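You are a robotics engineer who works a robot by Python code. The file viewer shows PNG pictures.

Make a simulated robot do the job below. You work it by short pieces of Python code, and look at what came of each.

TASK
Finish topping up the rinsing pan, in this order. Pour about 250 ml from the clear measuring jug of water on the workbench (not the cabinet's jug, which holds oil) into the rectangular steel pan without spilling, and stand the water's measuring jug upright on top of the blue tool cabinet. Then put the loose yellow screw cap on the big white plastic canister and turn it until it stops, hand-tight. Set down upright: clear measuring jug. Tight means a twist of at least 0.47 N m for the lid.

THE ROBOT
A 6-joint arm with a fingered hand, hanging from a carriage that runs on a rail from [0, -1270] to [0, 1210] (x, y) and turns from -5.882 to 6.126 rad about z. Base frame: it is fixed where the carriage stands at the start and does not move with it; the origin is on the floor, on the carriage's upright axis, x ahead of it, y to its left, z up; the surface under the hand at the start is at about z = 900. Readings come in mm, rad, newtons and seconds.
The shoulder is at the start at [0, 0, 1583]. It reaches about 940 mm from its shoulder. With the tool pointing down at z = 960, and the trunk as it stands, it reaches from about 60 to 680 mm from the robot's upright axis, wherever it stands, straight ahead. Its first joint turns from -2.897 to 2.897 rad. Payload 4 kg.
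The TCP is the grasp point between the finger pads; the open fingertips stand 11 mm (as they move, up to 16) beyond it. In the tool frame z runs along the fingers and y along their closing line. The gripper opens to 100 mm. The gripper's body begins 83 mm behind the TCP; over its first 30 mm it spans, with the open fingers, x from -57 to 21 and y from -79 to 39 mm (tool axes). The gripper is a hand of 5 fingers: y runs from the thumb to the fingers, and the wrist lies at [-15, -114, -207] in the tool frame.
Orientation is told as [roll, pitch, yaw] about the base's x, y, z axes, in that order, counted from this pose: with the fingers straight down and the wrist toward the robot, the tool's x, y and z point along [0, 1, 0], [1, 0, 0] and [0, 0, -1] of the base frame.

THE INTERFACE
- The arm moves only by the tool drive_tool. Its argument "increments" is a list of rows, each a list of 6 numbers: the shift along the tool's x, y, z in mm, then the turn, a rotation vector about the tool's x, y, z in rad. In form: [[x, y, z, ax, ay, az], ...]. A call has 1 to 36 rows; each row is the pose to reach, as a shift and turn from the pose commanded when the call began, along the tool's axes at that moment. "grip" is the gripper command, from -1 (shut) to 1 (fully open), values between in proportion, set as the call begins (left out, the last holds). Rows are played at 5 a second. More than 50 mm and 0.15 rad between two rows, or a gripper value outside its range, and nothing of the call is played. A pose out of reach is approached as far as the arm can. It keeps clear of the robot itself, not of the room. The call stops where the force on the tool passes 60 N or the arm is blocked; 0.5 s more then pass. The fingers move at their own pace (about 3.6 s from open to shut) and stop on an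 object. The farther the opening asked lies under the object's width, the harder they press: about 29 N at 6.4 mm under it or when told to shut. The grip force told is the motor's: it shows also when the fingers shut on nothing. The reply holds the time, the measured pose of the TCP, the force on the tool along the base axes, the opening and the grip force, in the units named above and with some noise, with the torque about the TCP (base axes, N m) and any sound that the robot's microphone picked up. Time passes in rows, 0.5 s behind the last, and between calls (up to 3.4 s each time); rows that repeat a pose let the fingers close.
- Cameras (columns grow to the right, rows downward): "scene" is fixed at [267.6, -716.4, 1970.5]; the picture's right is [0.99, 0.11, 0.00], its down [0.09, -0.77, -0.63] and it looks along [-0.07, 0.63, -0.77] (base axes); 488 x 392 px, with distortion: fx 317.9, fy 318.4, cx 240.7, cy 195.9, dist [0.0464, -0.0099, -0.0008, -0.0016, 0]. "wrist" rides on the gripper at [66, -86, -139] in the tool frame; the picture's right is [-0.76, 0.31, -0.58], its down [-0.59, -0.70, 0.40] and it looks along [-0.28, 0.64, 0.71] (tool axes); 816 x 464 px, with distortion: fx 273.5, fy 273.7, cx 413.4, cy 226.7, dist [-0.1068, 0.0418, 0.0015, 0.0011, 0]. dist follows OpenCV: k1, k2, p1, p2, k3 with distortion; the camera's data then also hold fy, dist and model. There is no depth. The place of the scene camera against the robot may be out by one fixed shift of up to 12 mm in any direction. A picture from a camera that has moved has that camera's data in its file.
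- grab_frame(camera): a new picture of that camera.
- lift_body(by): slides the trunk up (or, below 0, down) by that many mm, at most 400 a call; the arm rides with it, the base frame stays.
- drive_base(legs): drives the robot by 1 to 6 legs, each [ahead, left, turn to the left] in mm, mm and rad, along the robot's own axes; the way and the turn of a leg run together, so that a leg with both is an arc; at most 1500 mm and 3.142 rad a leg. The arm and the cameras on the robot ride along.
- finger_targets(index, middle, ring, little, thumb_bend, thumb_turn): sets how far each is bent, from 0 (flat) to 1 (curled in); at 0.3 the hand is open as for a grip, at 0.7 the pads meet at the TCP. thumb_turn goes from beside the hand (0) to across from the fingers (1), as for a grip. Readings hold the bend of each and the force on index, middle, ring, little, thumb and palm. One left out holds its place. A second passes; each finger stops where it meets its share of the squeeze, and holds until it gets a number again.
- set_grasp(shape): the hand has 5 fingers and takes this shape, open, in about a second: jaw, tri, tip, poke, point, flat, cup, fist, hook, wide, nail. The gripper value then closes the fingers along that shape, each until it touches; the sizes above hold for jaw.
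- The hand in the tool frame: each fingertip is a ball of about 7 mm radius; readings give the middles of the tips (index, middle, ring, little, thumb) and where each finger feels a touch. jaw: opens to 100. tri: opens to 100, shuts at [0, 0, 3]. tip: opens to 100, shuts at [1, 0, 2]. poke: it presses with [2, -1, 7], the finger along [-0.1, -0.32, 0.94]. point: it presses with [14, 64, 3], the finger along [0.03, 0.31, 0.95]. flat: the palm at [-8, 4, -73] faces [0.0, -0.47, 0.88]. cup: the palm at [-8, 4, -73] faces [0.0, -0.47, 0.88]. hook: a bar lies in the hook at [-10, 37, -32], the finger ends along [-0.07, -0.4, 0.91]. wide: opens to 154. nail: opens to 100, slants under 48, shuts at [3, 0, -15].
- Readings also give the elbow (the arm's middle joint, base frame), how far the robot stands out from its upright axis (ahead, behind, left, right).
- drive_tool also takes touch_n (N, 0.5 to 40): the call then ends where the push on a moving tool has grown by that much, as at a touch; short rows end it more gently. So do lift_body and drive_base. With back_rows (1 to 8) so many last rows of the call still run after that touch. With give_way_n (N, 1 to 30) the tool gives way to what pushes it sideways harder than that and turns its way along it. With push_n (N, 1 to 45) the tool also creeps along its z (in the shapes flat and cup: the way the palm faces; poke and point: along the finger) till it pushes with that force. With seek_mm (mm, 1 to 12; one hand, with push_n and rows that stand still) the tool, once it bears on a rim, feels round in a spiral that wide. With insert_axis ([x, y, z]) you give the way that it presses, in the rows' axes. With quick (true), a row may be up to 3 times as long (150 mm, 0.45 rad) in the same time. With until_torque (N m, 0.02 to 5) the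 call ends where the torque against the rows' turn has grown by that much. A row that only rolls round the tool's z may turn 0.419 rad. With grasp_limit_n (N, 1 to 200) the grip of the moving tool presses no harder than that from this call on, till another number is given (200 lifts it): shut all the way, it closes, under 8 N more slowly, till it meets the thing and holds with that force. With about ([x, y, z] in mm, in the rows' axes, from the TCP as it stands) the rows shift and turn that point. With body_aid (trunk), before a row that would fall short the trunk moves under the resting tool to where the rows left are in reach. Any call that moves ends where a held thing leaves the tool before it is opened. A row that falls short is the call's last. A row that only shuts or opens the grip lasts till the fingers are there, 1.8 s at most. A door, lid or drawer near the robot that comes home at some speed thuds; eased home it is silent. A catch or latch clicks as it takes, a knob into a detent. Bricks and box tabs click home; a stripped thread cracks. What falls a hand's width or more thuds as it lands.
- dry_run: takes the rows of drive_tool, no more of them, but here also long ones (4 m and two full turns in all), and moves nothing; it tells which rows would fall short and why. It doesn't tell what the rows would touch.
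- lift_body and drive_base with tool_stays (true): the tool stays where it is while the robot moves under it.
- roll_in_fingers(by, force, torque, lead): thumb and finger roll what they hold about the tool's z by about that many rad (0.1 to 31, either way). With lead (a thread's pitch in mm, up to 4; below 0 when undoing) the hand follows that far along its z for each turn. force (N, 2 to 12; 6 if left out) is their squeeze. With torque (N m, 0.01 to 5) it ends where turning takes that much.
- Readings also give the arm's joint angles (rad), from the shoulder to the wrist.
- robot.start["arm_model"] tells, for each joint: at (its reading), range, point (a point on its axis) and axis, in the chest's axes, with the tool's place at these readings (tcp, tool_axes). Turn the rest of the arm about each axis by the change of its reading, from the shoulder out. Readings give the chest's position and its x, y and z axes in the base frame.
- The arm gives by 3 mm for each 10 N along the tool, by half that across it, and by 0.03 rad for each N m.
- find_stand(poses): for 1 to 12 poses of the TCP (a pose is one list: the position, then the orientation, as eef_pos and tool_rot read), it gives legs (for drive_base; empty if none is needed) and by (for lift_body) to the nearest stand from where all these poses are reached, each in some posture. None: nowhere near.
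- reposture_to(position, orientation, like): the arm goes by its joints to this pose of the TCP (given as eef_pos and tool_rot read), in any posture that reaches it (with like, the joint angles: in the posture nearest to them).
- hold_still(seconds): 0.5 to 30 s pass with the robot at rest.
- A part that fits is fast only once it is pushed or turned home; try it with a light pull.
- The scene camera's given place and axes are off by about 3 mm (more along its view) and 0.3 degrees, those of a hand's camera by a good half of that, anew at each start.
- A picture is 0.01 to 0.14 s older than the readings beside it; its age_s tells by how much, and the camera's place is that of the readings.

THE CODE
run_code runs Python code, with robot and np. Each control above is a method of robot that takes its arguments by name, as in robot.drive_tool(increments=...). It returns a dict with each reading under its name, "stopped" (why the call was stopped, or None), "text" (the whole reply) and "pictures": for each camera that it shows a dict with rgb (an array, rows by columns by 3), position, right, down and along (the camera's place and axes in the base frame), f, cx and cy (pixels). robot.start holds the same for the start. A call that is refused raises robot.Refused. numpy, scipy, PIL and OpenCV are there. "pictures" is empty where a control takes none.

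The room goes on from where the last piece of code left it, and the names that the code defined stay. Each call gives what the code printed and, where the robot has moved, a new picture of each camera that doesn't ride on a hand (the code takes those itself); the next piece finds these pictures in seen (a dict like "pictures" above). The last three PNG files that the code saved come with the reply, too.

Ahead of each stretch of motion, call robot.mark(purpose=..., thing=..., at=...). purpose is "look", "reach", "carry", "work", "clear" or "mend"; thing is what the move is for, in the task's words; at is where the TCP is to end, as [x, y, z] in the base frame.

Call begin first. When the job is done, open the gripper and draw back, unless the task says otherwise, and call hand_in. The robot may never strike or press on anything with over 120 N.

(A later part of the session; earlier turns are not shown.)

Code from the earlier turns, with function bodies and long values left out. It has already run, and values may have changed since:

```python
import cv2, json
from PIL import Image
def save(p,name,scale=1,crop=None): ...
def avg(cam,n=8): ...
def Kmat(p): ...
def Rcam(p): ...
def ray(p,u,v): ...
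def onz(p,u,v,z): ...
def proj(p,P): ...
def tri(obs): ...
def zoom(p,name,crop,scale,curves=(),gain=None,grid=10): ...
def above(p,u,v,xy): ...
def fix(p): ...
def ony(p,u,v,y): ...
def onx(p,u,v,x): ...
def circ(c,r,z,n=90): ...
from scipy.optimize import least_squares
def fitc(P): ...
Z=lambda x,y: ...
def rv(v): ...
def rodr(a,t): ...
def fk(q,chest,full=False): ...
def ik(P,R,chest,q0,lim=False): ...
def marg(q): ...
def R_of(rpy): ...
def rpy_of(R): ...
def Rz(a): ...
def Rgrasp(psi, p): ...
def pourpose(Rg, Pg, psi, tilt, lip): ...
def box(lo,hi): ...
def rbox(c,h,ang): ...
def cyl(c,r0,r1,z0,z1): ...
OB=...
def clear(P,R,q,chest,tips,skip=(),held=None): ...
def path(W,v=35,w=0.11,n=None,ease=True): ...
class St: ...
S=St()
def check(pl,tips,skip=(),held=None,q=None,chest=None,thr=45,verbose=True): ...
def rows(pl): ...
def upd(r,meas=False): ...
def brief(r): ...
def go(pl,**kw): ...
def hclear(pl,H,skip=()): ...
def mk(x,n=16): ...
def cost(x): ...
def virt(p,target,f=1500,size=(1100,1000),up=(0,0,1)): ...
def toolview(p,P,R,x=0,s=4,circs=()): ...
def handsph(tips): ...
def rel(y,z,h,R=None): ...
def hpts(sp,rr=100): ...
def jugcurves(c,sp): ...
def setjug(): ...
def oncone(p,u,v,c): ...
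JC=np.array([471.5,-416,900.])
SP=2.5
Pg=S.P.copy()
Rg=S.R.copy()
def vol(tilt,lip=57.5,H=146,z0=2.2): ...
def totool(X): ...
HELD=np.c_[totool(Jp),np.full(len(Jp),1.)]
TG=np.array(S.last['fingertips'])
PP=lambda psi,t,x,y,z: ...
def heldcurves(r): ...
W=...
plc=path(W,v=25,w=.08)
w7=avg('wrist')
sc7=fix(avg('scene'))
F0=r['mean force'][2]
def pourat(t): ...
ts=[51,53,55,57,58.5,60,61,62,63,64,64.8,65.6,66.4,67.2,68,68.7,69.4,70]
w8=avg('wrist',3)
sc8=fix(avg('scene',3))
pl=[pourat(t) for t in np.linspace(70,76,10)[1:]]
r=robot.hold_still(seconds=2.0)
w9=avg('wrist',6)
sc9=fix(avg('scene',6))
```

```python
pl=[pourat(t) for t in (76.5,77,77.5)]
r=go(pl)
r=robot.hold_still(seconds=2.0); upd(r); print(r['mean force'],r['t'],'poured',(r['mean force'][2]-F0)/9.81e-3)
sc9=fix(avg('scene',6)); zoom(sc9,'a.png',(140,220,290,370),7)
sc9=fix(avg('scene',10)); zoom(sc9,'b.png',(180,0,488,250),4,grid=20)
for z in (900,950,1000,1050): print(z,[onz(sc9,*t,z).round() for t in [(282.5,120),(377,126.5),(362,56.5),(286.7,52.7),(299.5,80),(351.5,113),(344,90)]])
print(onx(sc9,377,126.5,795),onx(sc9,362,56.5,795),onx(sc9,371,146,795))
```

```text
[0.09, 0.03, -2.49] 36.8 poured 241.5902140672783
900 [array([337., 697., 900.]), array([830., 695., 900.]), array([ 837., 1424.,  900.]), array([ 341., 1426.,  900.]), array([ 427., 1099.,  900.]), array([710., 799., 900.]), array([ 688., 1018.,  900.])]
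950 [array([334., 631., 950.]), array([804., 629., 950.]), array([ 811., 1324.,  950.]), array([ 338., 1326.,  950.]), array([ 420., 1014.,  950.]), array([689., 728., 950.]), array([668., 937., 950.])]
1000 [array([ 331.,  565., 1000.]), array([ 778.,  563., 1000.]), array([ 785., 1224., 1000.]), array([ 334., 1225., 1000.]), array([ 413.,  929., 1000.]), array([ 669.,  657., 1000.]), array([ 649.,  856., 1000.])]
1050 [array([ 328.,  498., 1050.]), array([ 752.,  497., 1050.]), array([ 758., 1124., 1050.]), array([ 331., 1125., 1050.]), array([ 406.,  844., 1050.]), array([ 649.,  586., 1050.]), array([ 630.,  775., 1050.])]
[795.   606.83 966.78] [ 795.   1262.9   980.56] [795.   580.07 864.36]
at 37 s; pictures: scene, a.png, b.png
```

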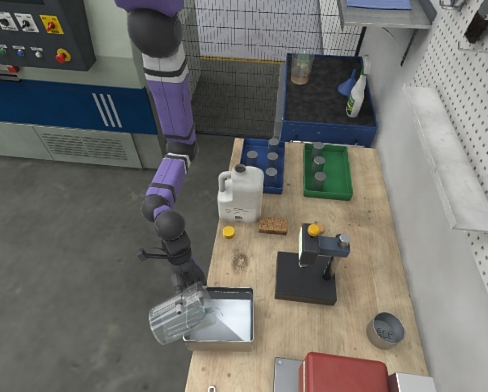

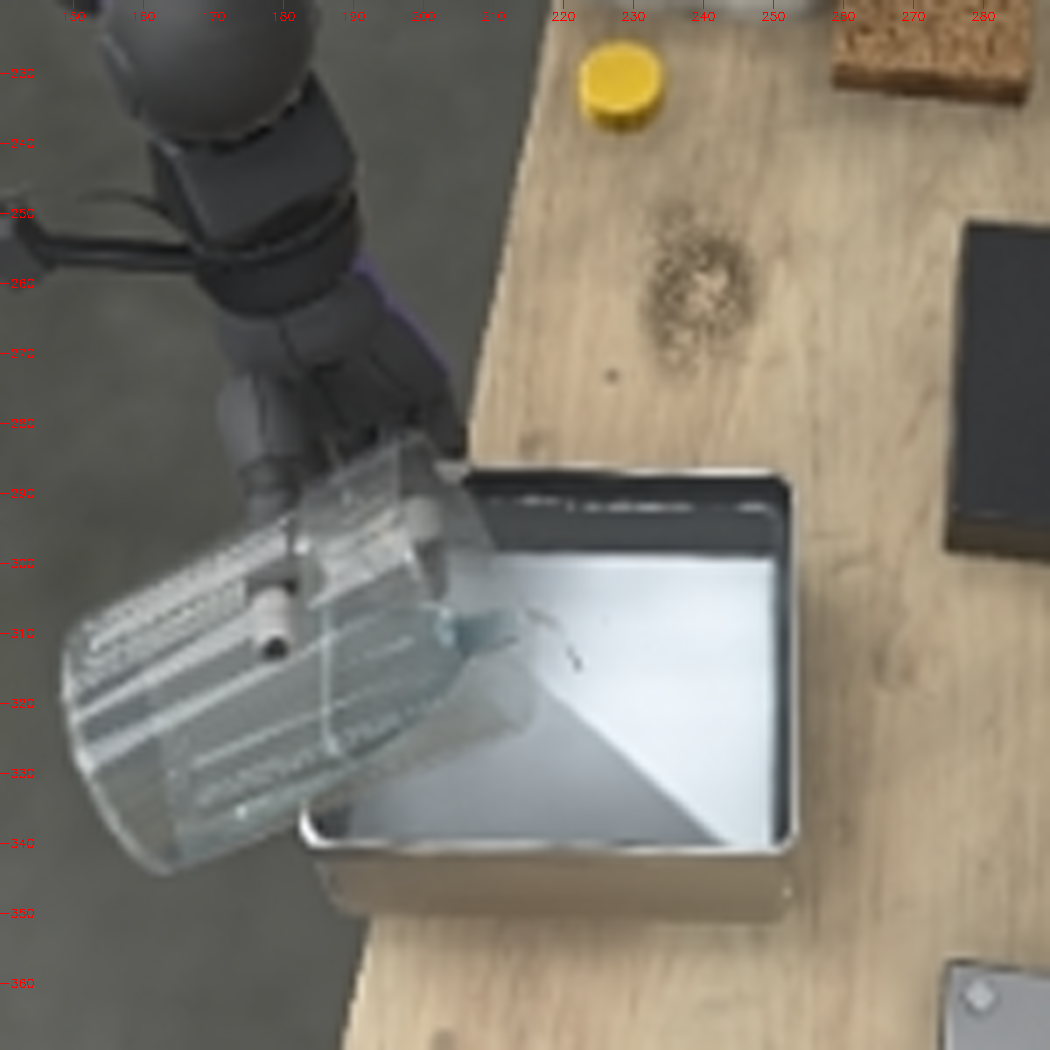

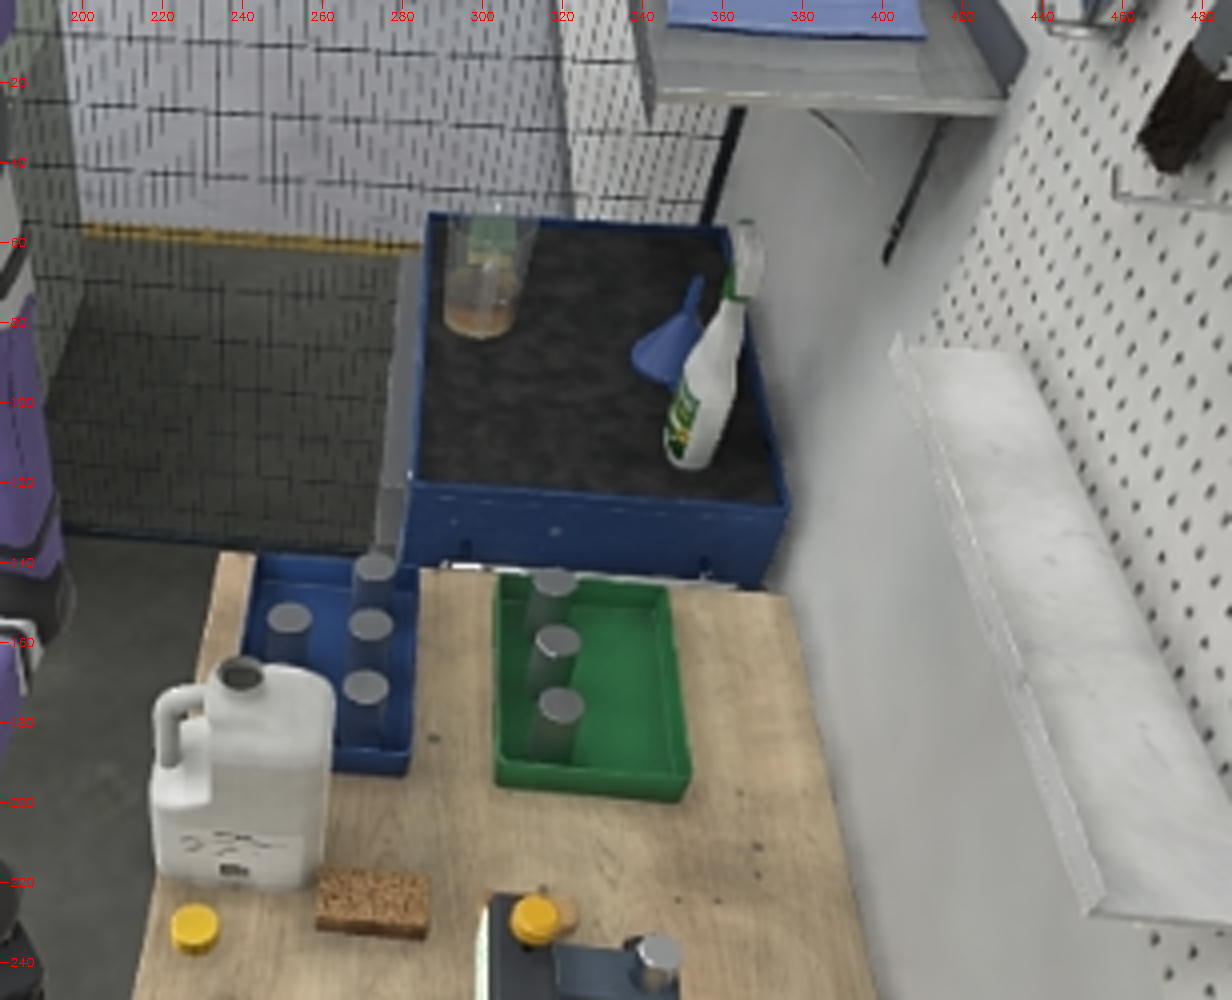

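```python
print('machine corner',onz(sc9,167,169,0),onz(sc9,0,157,0),'canister left',ony(sc9,217,197,20),ony(sc9,218,178,65))
def upright(psi,c): # jug upright, base centre at c
    M=Rz(psi-SP); return np.array(c,float)+M@(Pg-JC),M@Rg
W=[(S.P,S.R),PP(12,62,165,-397,1080),PP(-8,40,160,-397,1135),PP(-28,16,115,-415,1185),upright(-45,(-15,-405,1065))]
pl=path(W,v=28,w=.11)
check(pl,TG,skip=('jug','hbar','htop','spout'),held=HELD)
t=robot.dry_run(increments=rows(pl))['text'];print(t)
if 'every row' in t:
    robot.mark(purpose='carry',thing='clear measuring jug to the top of the blue tool cabinet',at=[450,730,1060])
    r=go(pl+[pl[-1]]*5); print(r['text']); print('poured',(r['mean force'][2]-F0)/9.81e-3)
    w10=avg('wrist',10); zoom(w10,'a.png',(180,110,480,360),4,grid=20,gain=1.6)
```

```text
machine corner [-571.55 1101.64    0.  ] [-2025.47  1069.56     0.  ] canister left [  98.82   20.   1038.49] [  98.57   65.   1095.48]
rows 19 joint margin 0.18 max dq 0.18 q end [ 2.07 -0.46  1.87 -0.72 -0.02 -1.57] {'pan': (29, 'held', 9)}
every row is in reach
fingertips at the last pose, as now bent (base frame): [[43.0, -424.0, 1147.0], [41.0, -431.0, 1164.0], [44.0, -429.0, 1180.0], [59.0, -408.0, 1202.0], [-68.0, -378.0, 1147.0]]
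t: 41.6
eef_pos: [-12.4, -402.6, 1152.7]
tool_rot: [-1.396, 0.003, -0.415]
force: [0.4, -0.1, -3.1]
mean force: [-0.13, -0.17, -2.06]
torque: [-0.04, -0.02, 0.0]
width: 102.8
gripper_force: 29.1
shape: wide
bend: [0.28, 0.29, 0.28, 0.11, 0.21, 0.97]
finger forces: [20.8, 10.1, 1.4, 0.1, 31.6, 0.0]
fingertips: [[5.4, 59.6, -1.3], [-11.2, 60.2, 2.8], [-27.0, 60.8, -2.8], [-44.3, 66.5, -31.4], [6.1, -62.0, 2.4]]
touch: [[6.9, 48.3, -14.5], [-12.3, 55.0, 4.1], [-28.7, 54.6, -3.3], -, [6.5, -57.1, 2.0]]
joint angles: [2.072, -0.457, 0.0, 1.868, -0.731, -0.021, -1.574]
elbow: [60.3, 112.6, 1291.3]
joints allow a turn about the tool's z of: [0.873, -1.222]
trunk travel left (down, up): [-592.0, 8.0]
robot x, y, heading: [-0.8, 4.3, -0.006]
stands out: [313.0, 102.0, 189.0, 441.0]
chest position: [1.6, 0.2, 1639.7]
chest axes: [[1.0, 0.0, 0.0], [0.0, 1.0, 0.0001], [0.0, -0.0001, 1.0]]
poured 285.42303771661574
at 42 s; pictures: scene, a.png
```

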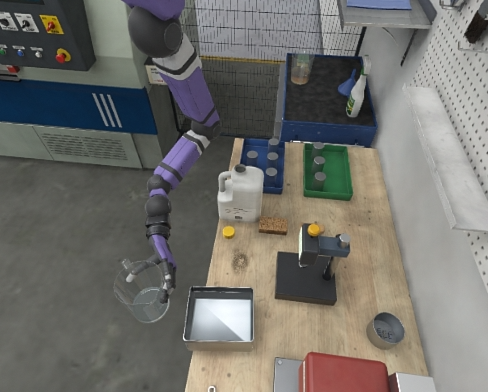

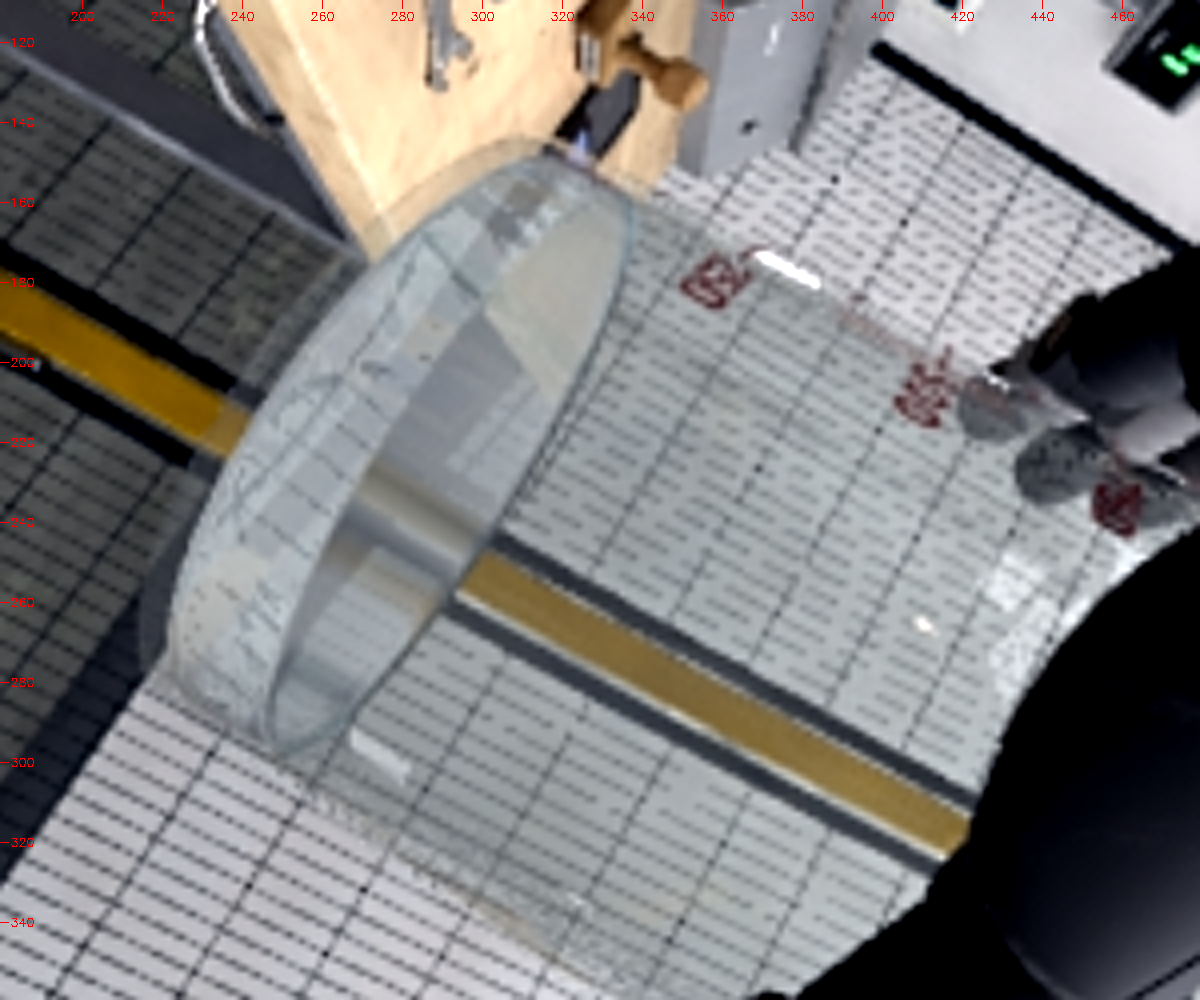

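```python
Z=lambda x,y:(180+(x+.5)/4-.5,110+(y+.5)/4-.5)
wp=[Z(*t) for t in [(622,198),(636,225),(618,300),(570,405),(500,530),(440,615),(360,705),(290,752),(268,725),(285,650),(330,540),(400,425),(480,315),(550,235)]]
fp=[Z(*t) for t in [(540,155),(480,178),(400,240),(320,325),(240,445),(190,545),(170,625),(178,675)]]
op=[Z(*t) for t in [(510,137),(440,160),(360,225),(280,315),(220,410),(160,540),(138,635),(145,680)]]
def fit3(p,pts,r,z0):
    def f(x): 
        X=np.array([onz(p,*t,x[2]) for t in pts]); return np.hypot(X[:,0]-x[0],X[:,1]-x[1])-r
    s=least_squares(f,[-15,-405,z0]); return s.x,np.abs(s.fun).max()
cw,e=fit3(w10,wp,48,1077); print(cw,e)
for pts,rr in ((fp,47.2),(op,49.3)):
    s=least_squares(lambda z:[np.hypot(*(onz(w10,*t,z[0])[:2]-cw[:2]))-rr for t in pts],[1065.]); print(s.x,s.fun,'depth',cw[2]-s.x[0],'ml',(cw[2]-s.x[0])*np.pi*47.6**2/1000)
    print(fit3(w10,pts,rr,1065))
```

```text
[ -16.68 -404.72 1079.1 ] 3.4911046085715896
[1065.67] [-0.36 -1.13 -0.46  0.8   0.72  0.72 -0.51 -2.08] depth 13.431824785307072 ml 95.60900445292896
(array([ -15.9 , -411.23, 1063.03]), np.float64(0.9381631157274839))
[1062.7] [-1.42  0.2   0.91  1.37  0.33 -0.92 -1.6  -2.01] depth 16.40167064835009 ml 116.74864935469957
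(array([ -15.22, -414.1 , 1058.56]), np.float64(0.7556232906891438))
at 42 s; pictures: none, as the robot has not moved
```

```python
w10=avg('wrist',24)
v10=virt(w10,[-16,-405,1092],1500,(1300,900))
zoom(v10,'a.png',(0,0,1300,900),1,grid=50,gain=1.6)
zoom(w10,'b.png',(295,130,385,200),14,gain=1.6)
im=w10['f32'][130:260,295:480]; red=np.clip((im[...,0]-(im[...,1]+im[...,2])/2)*6+100,0,255).astype(np.uint8)
Image.fromarray(cv2.resize(red,None,fx=6,fy=6,interpolation=cv2.INTER_CUBIC)).save('c.png')
```

```text
at 42 s; pictures: a.png, b.png, c.png
```

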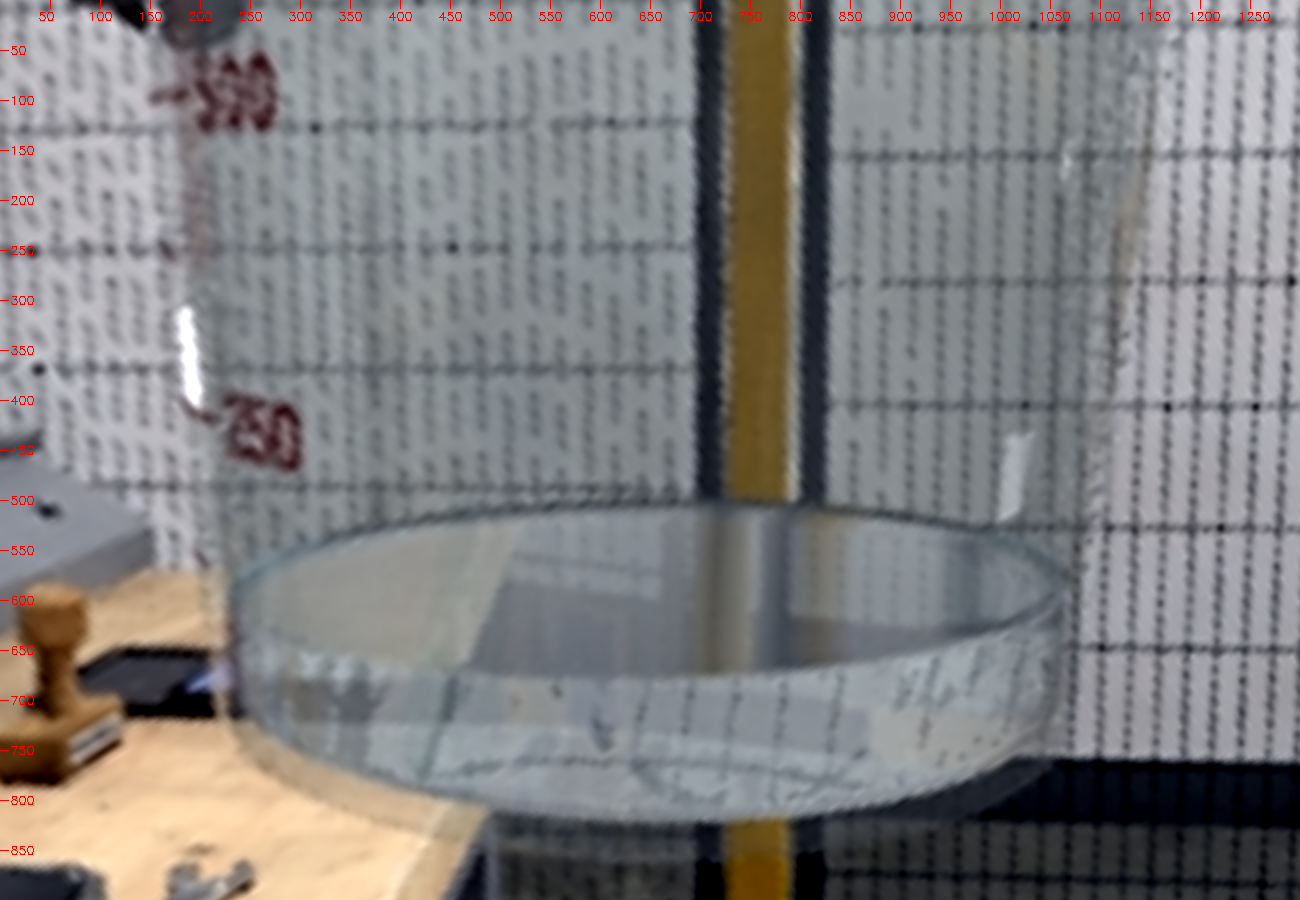

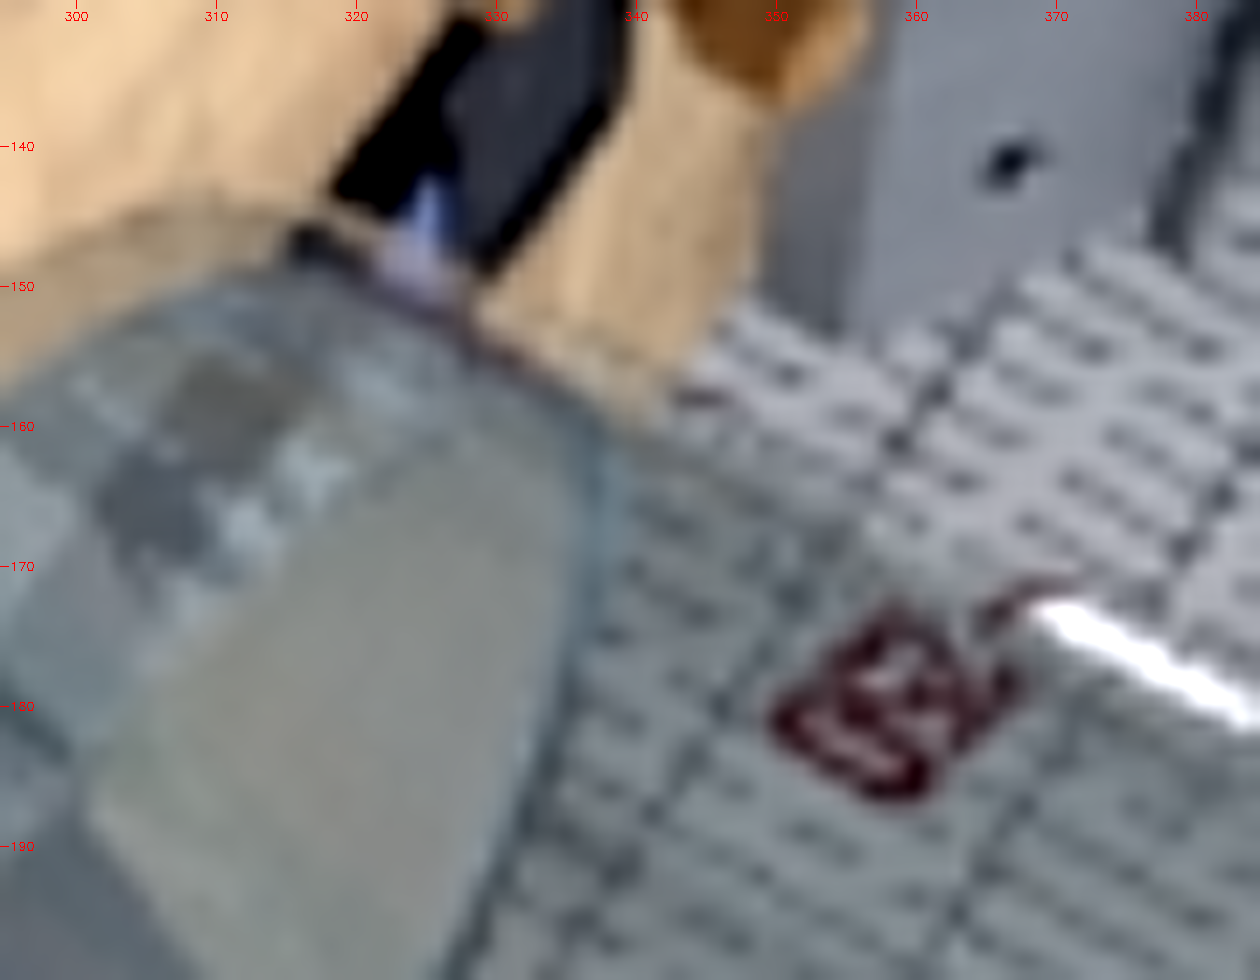

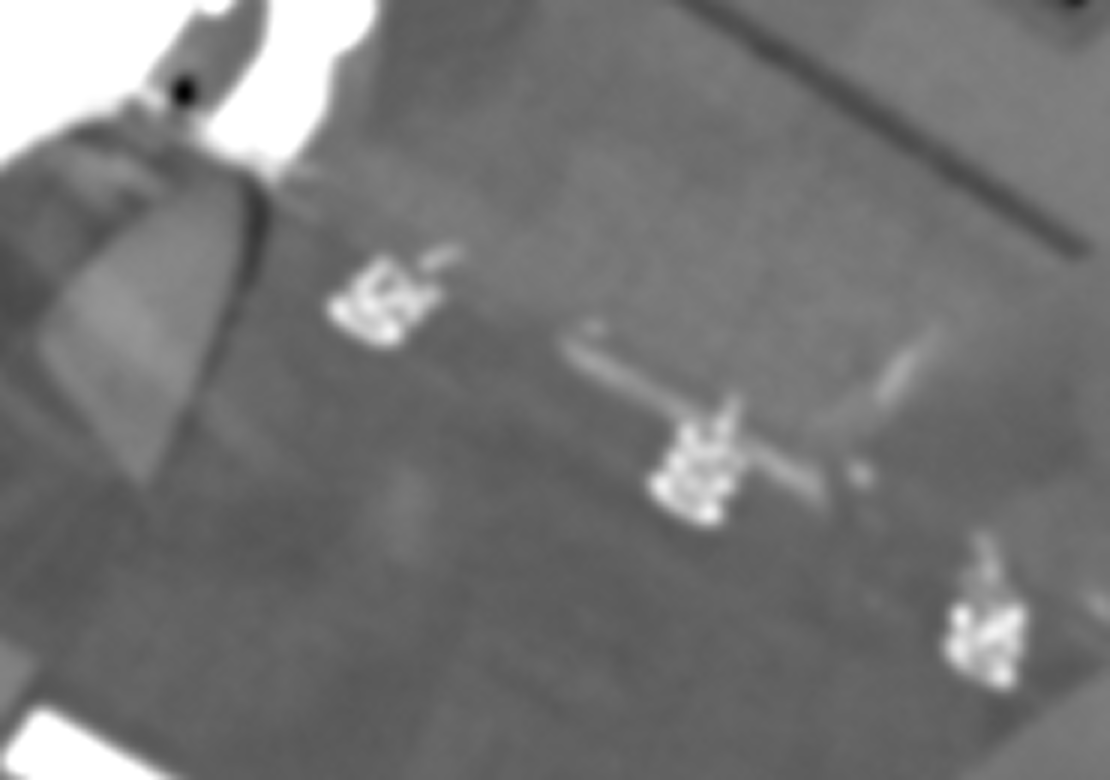

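```python
sc10=fix(avg('scene',24))
from scipy.ndimage import map_coordinates, gaussian_filter
def ring(c,n,r,N=120):
    n=np.array(n,float);n/=np.linalg.norm(n);a=np.cross([0,1,0],n);a/=np.linalg.norm(a);b=np.cross(n,a);t=np.linspace(0,2*np.pi,N,endpoint=False)
    return np.array(c)+r*(np.cos(t)[:,None]*a+np.sin(t)[:,None]*b)
def pxres(p,pts,c,n,r):
    uv=proj(p,ring(c,n,r,720)); out=[]
    for q in np.array(pts,float):
        i=np.linalg.norm(uv-q,axis=1).argmin(); t=uv[(i+1)%720]-uv[i-1]; t/=np.linalg.norm(t); out.append(t[0]*(q-uv[i])[1]-t[1]*(q-uv[i])[0])
    return np.array(out)
wv=[(233,597),(260,567),(320,540),(400,522),(500,510),(600,504),(740,502),(850,510),(950,526),(1020,548),(1063,583),(1030,615),(950,645),(850,664),(740,674),(620,678),(500,674),(400,664),(310,646)]
fv=[(243,700),(275,742),(330,772),(420,800),(520,815),(640,822),(760,818),(860,806),(950,785),(1015,755),(1052,712)]
ov=[(228,730),(270,778),(350,818),(450,845),(560,858),(760,854),(900,832),(1000,800),(1052,765)]
s=least_squares(lambda x:pxres(v10,wv,x[:3],[x[3],x[4],1],48),[-16,-405,1078,0,0],diff_step=None,x_scale=[1,1,1,.02,.02]); xw=s.x; print('water',s.x[:3],s.x[3:]*57.3,np.abs(s.fun).max())
def f(x):
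    n=np.array([x[1],x[2],1]);n/=np.linalg.norm(n)
    return np.r_[pxres(v10,fv,xw[:3]-n*x[0],n,47.1),pxres(v10,ov,xw[:3]-n*(x[0]+x[3]),n,x[4])]
s=least_squares(f,[12,0,0,2.5,49.3],x_scale=[1,.02,.02,1,1]); print('depth',s.x[0],s.x[1:3]*57.3,s.x[3:],np.abs(s.fun).max(),'ml',s.x[0]*np.pi*47.55**2/1000)
n=np.array([s.x[1],s.x[2],1]);n/=np.linalg.norm(n); cb=xw[:3]-n*(s.x[0]+s.x[3])
cv=[ring(xw[:3],[xw[3],xw[4],1],48),ring(cb,n,s.x[4]),ring(cb+n*s.x[3],n,47.1),ring(cb+146*n,n,59.3),ring(cb+60*n,n,53.5)]
zoom(v10,'a.png',(0,0,1300,900),1,grid=50,gain=1.6,curves=cv)
zoom(sc10,'b.png',(100,245,190,335),12,gain=2.5,curves=[cv[0][::3],cv[3][::3]]); zoom(w10,'c.png',(150,100,600,464),3,grid=50,curves=cv)
```

```text
water [ -15.34 -409.2  1077.37] [0.83 0.57] 2.1875393533807843
depth 13.053214891539858 [-0.78  1.31] [ 2.68 49.  ] 5.603533144104905 ml 92.71892826403753
at 42 s; pictures: a.png, b.png, c.png
```

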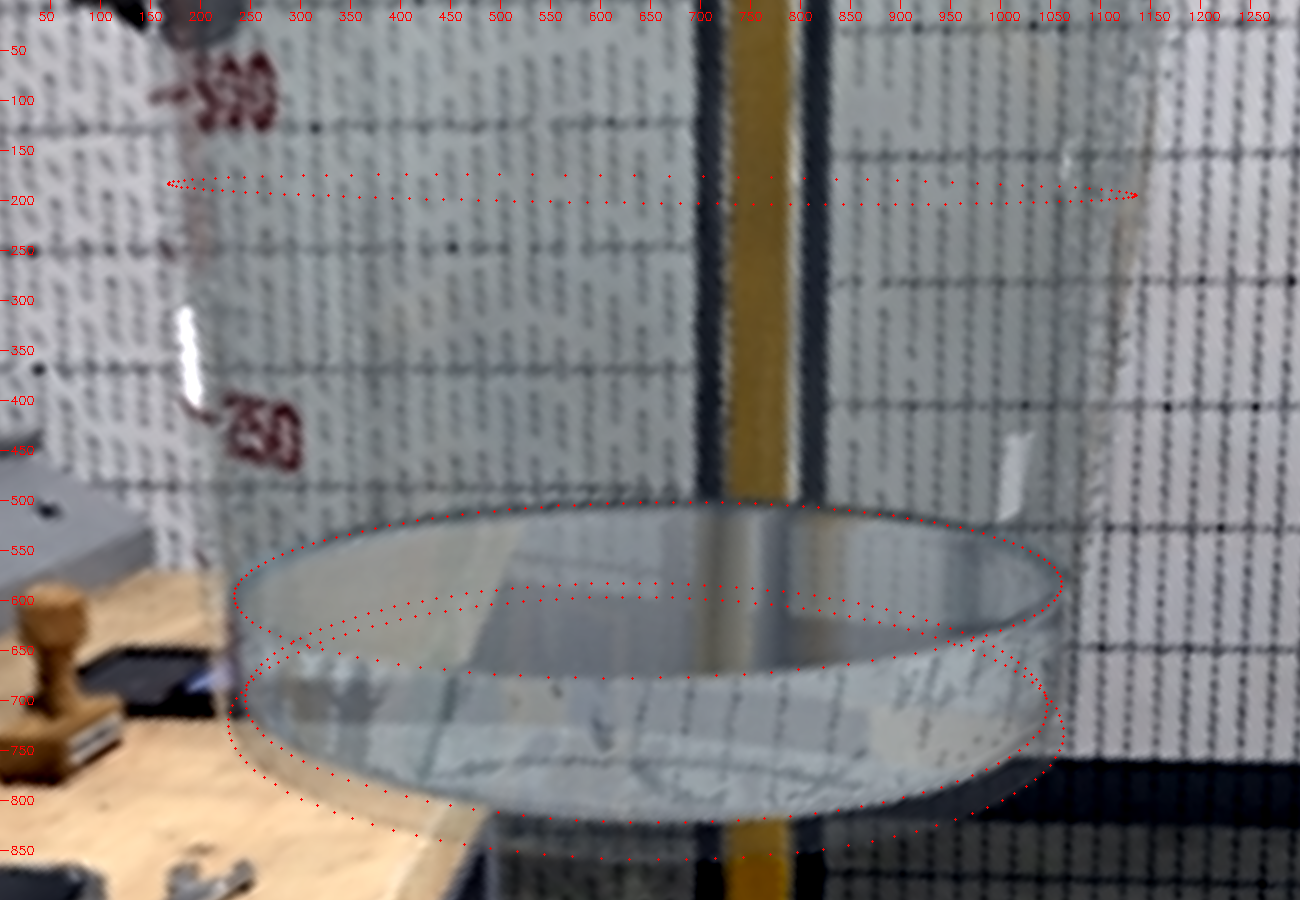

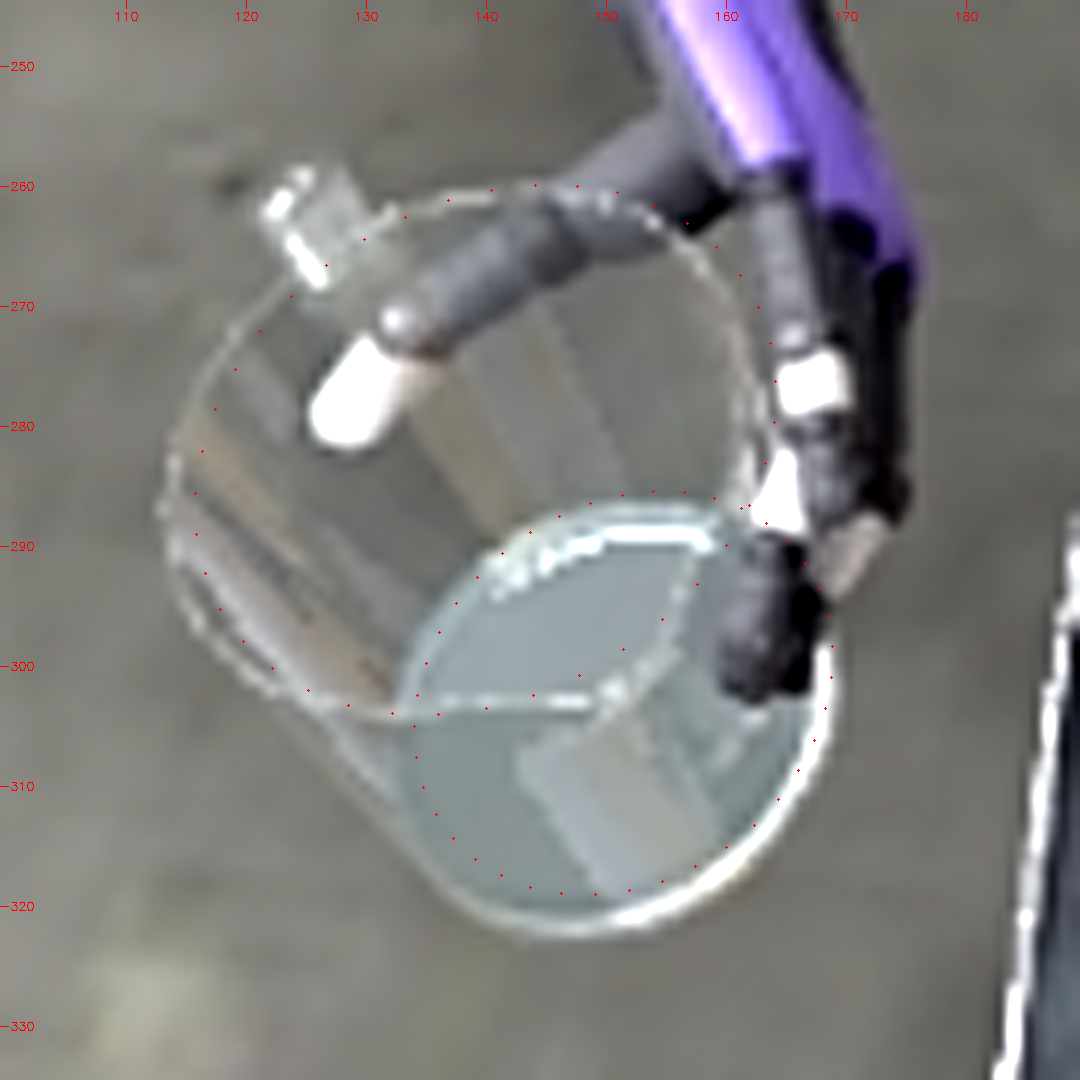

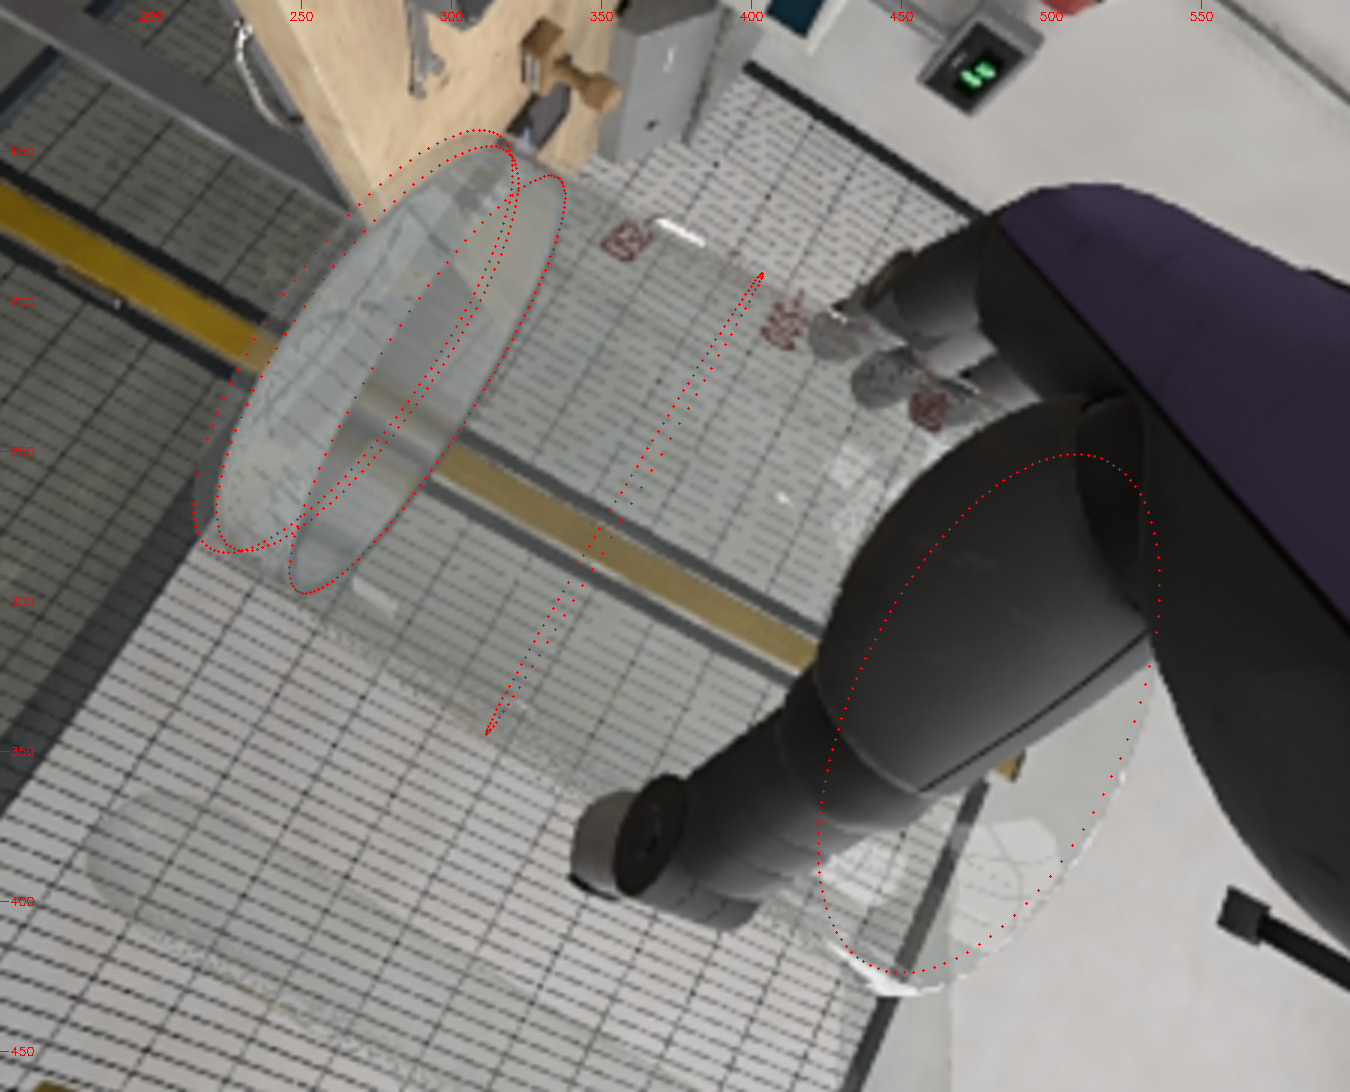

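```python
robot.mark(purpose='work',thing='pour 250 ml into the rectangular steel pan',at=[100,-425,1106])
PE=PP(27,79.2,165,-397,1050)
W=[(S.P,S.R),PP(-28,16,115,-415,1185),PP(-8,40,160,-397,1135),PP(10,62,165,-397,1080),pourat(73)]
pl=path(W,v=30,w=.12)[:-1]+[pourat(t) for t in (73.6,75.3,76.8,78)]+[PP(26.6,78.8,165,-397,1051),PE]
check(pl,TG,skip=('jug','hbar','htop','spout'),held=HELD)
r=go(pl+[PE]*11); brief(r); print(r.get('mean force'))
sc11=fix(avg('scene',4)); zoom(sc11,'a.png',(140,220,290,370),7)
W=[(S.P,S.R),PP(12,62,165,-397,1080),PP(-8,40,160,-397,1135),PP(-28,16,115,-415,1185),upright(-45,(-15,-405,1065))]
pl=path(W,v=28,w=.11)
check(pl,TG,skip=('jug','hbar','htop','spout'),held=HELD)
robot.mark(purpose='carry',thing='clear measuring jug to the top of the blue tool cabinet',at=[450,730,1060])
r=go(pl); brief(r)
w11=avg('wrist',16); v11=virt(w11,[-16,-405,1092],1500,(1300,900)); zoom(v11,'b.png',(0,0,1300,900),1,grid=50,gain=1.6)
```

```text
rows 22 joint margin 0.21 max dq 0.15 q end [ 1.6  -0.16  1.93 -0.78 -1.18 -2.63] {'pan': (29, 'held', 8)}
{'stopped': None, 't': 48.3, 'eef_pos': [100.1, -424.5, 1105.7], 'tool_rot': [-0.325, 1.161, 1.576], 'force': [-0.7, 0.6, -1.9], 'torque': [0.0, -0.01, 0.02], 'width': 102.8, 'gripper_force': 28.8, 'finger forces': [20.8, 10.4, 1.7, 0.0, 30.8, 0.0], 'joint angles': [1.599, -0.161, 0.0, 1.927, -0.785, -1.178, -2.628]}
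[0.15, -0.2, -2.05]
rows 19 joint margin 0.18 max dq 0.19 q end [ 2.07 -0.46  1.87 -0.72 -0.02 -1.57] {'pan': (29, 'held', 9)}
{'stopped': None, 't': 53.9, 'eef_pos': [-13.3, -402.3, 1154.5], 'tool_rot': [-1.398, -0.002, -0.421], 'force': [-0.8, -0.2, -1.4], 'torque': [-0.01, -0.03, 0.03], 'width': 102.8, 'gripper_force': 28.9, 'finger forces': [20.5, 10.1, 1.4, 0.1, 31.6, 0.0], 'joint angles': [2.077, -0.461, 0.0, 1.871, -0.731, -0.017, -1.571]}
at 54 s; pictures: scene, a.png, b.png
```

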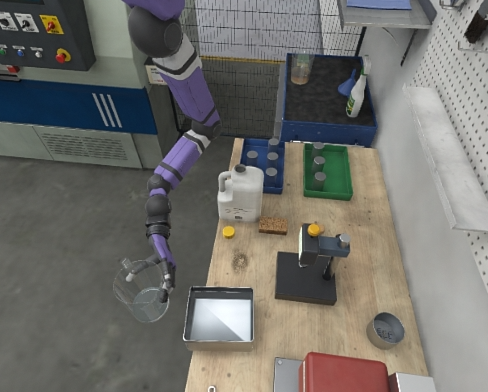

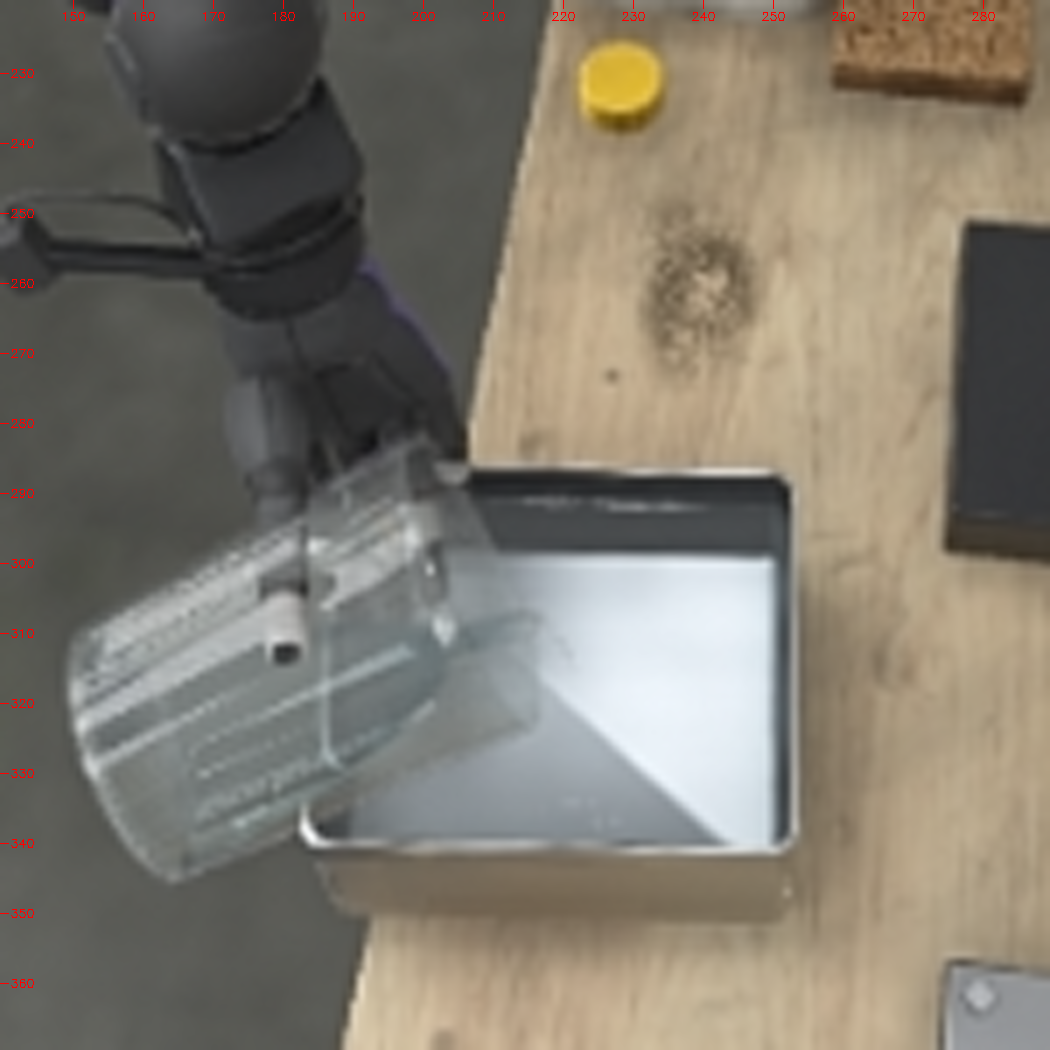

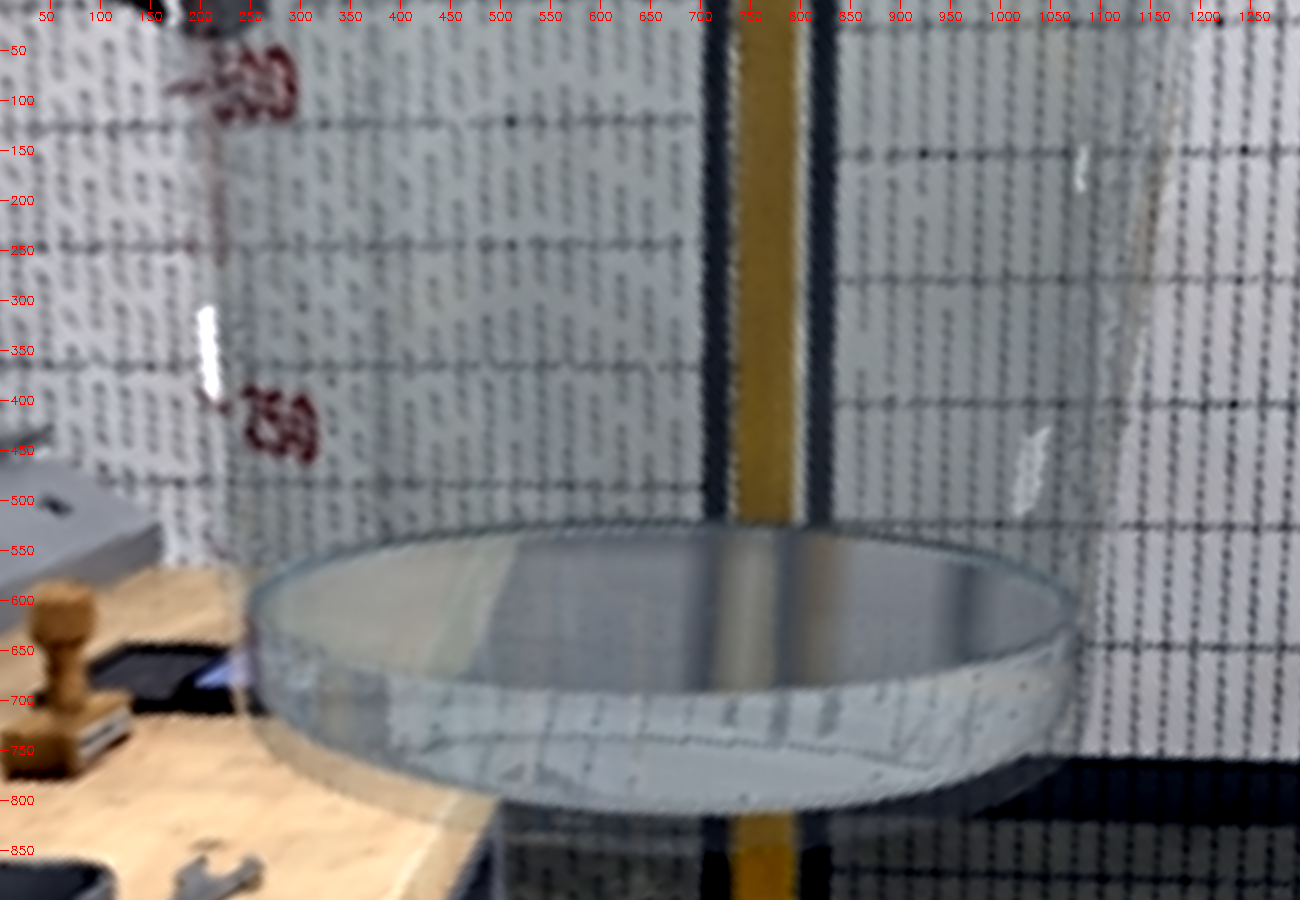

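```python
for k in ('jug','hbar','htop','spout'): OB.pop(k)
OB['can']=rbox([183,68,1030],[87,58,132],5)
OB['trays']=box([120,180,900],[670,530,1010]); OB['cab']=box([300,560,0],[800,1300,1000]); OB['oil']=cyl((416,965),100,100,950,1130)
OB['spray']=cyl((680,690),60,60,950,1260)
best={}
for dy in range(0,640,20):
    d=np.array([0,dy,0.])
    for k,v in clear(S.P+d,S.R,S.q,S.chest+d,TG,held=HELD).items():
        if k not in best or v[0]<best[k][0]: best[k]=(round(v[0]),v[1],dy)
print(best)
if min(v[0] for v in best.values())>20:
    r=robot.drive_base(legs=[[0,620,0]]); c0=S.chest.copy(); upd(r); S.P=S.P+S.chest-c0; print(r['text'],S.P)
    w12=avg('wrist',8); zoom(w12,'a.png',(0,0,816,464),2,grid=50); sc12=fix(avg('scene',20)); zoom(sc12,'b.png',(200,150,300,250),11)
```

```text
{'bench': (176, 'held', 620), 'gbase': (326, 'held', 280), 'ghead': (328, 'h38', 140), 'gspin': (358, 'h38', 200), 'gfoot': (367, 'h18', 180), 'gcol': (426, 'h38', 200), 'garm': (374, 'h38', 220), 'pan': (62, 'held', 80), 'plate': (351, 'held', 0), 'red': (342, 'h38', 0), 'can': (35, 'h14', 440), 'wall': (687, 'up', 620), 'trays': (101, 'held', 620), 'cab': (325, 'up', 460), 'oil': (309, 'up', 620), 'spray': (507, 'up', 580)}
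t: 57.4
eef_pos: [-11.0, 215.6, 1153.3]
tool_rot: [-1.396, 0.0, -0.415]
force: [0.0, 0.5, -0.9]
torque: [0.04, -0.01, 0.03]
width: 102.8
gripper_force: 28.7
shape: wide
bend: [0.28, 0.29, 0.28, 0.11, 0.21, 0.97]
finger forces: [20.5, 10.1, 1.4, 0.1, 31.5, 0.0]
fingertips: [[5.4, 59.6, -1.3], [-12.2, 58.8, 3.7], [-27.0, 60.8, -2.8], [-44.3, 66.5, -31.4], [6.1, -62.0, 2.4]]
touch: [[7.4, 48.5, -14.4], [-11.8, 54.9, 4.3], [-27.8, 54.5, -3.1], -, [4.9, -57.3, 2.1]]
joint angles: [2.075, -0.461, 0.0, 1.869, -0.73, -0.017, -1.573]
elbow: [62.7, 731.6, 1290.6]
trunk travel left (down, up): [-592.0, 8.0]
robot x, y, heading: [-0.6, 619.1, 0.003]
stands out: [313.0, 102.0, 189.0, 440.0]
chest position: [-0.2, 615.9, 1639.4]
chest axes: [[1.0, 0.0044, 0.0], [-0.0044, 1.0, 0.0], [0.0, 0.0, 1.0]] [ -12.34  213.54 1152.7 ]
at 57 s; pictures: scene, a.png, b.png
```

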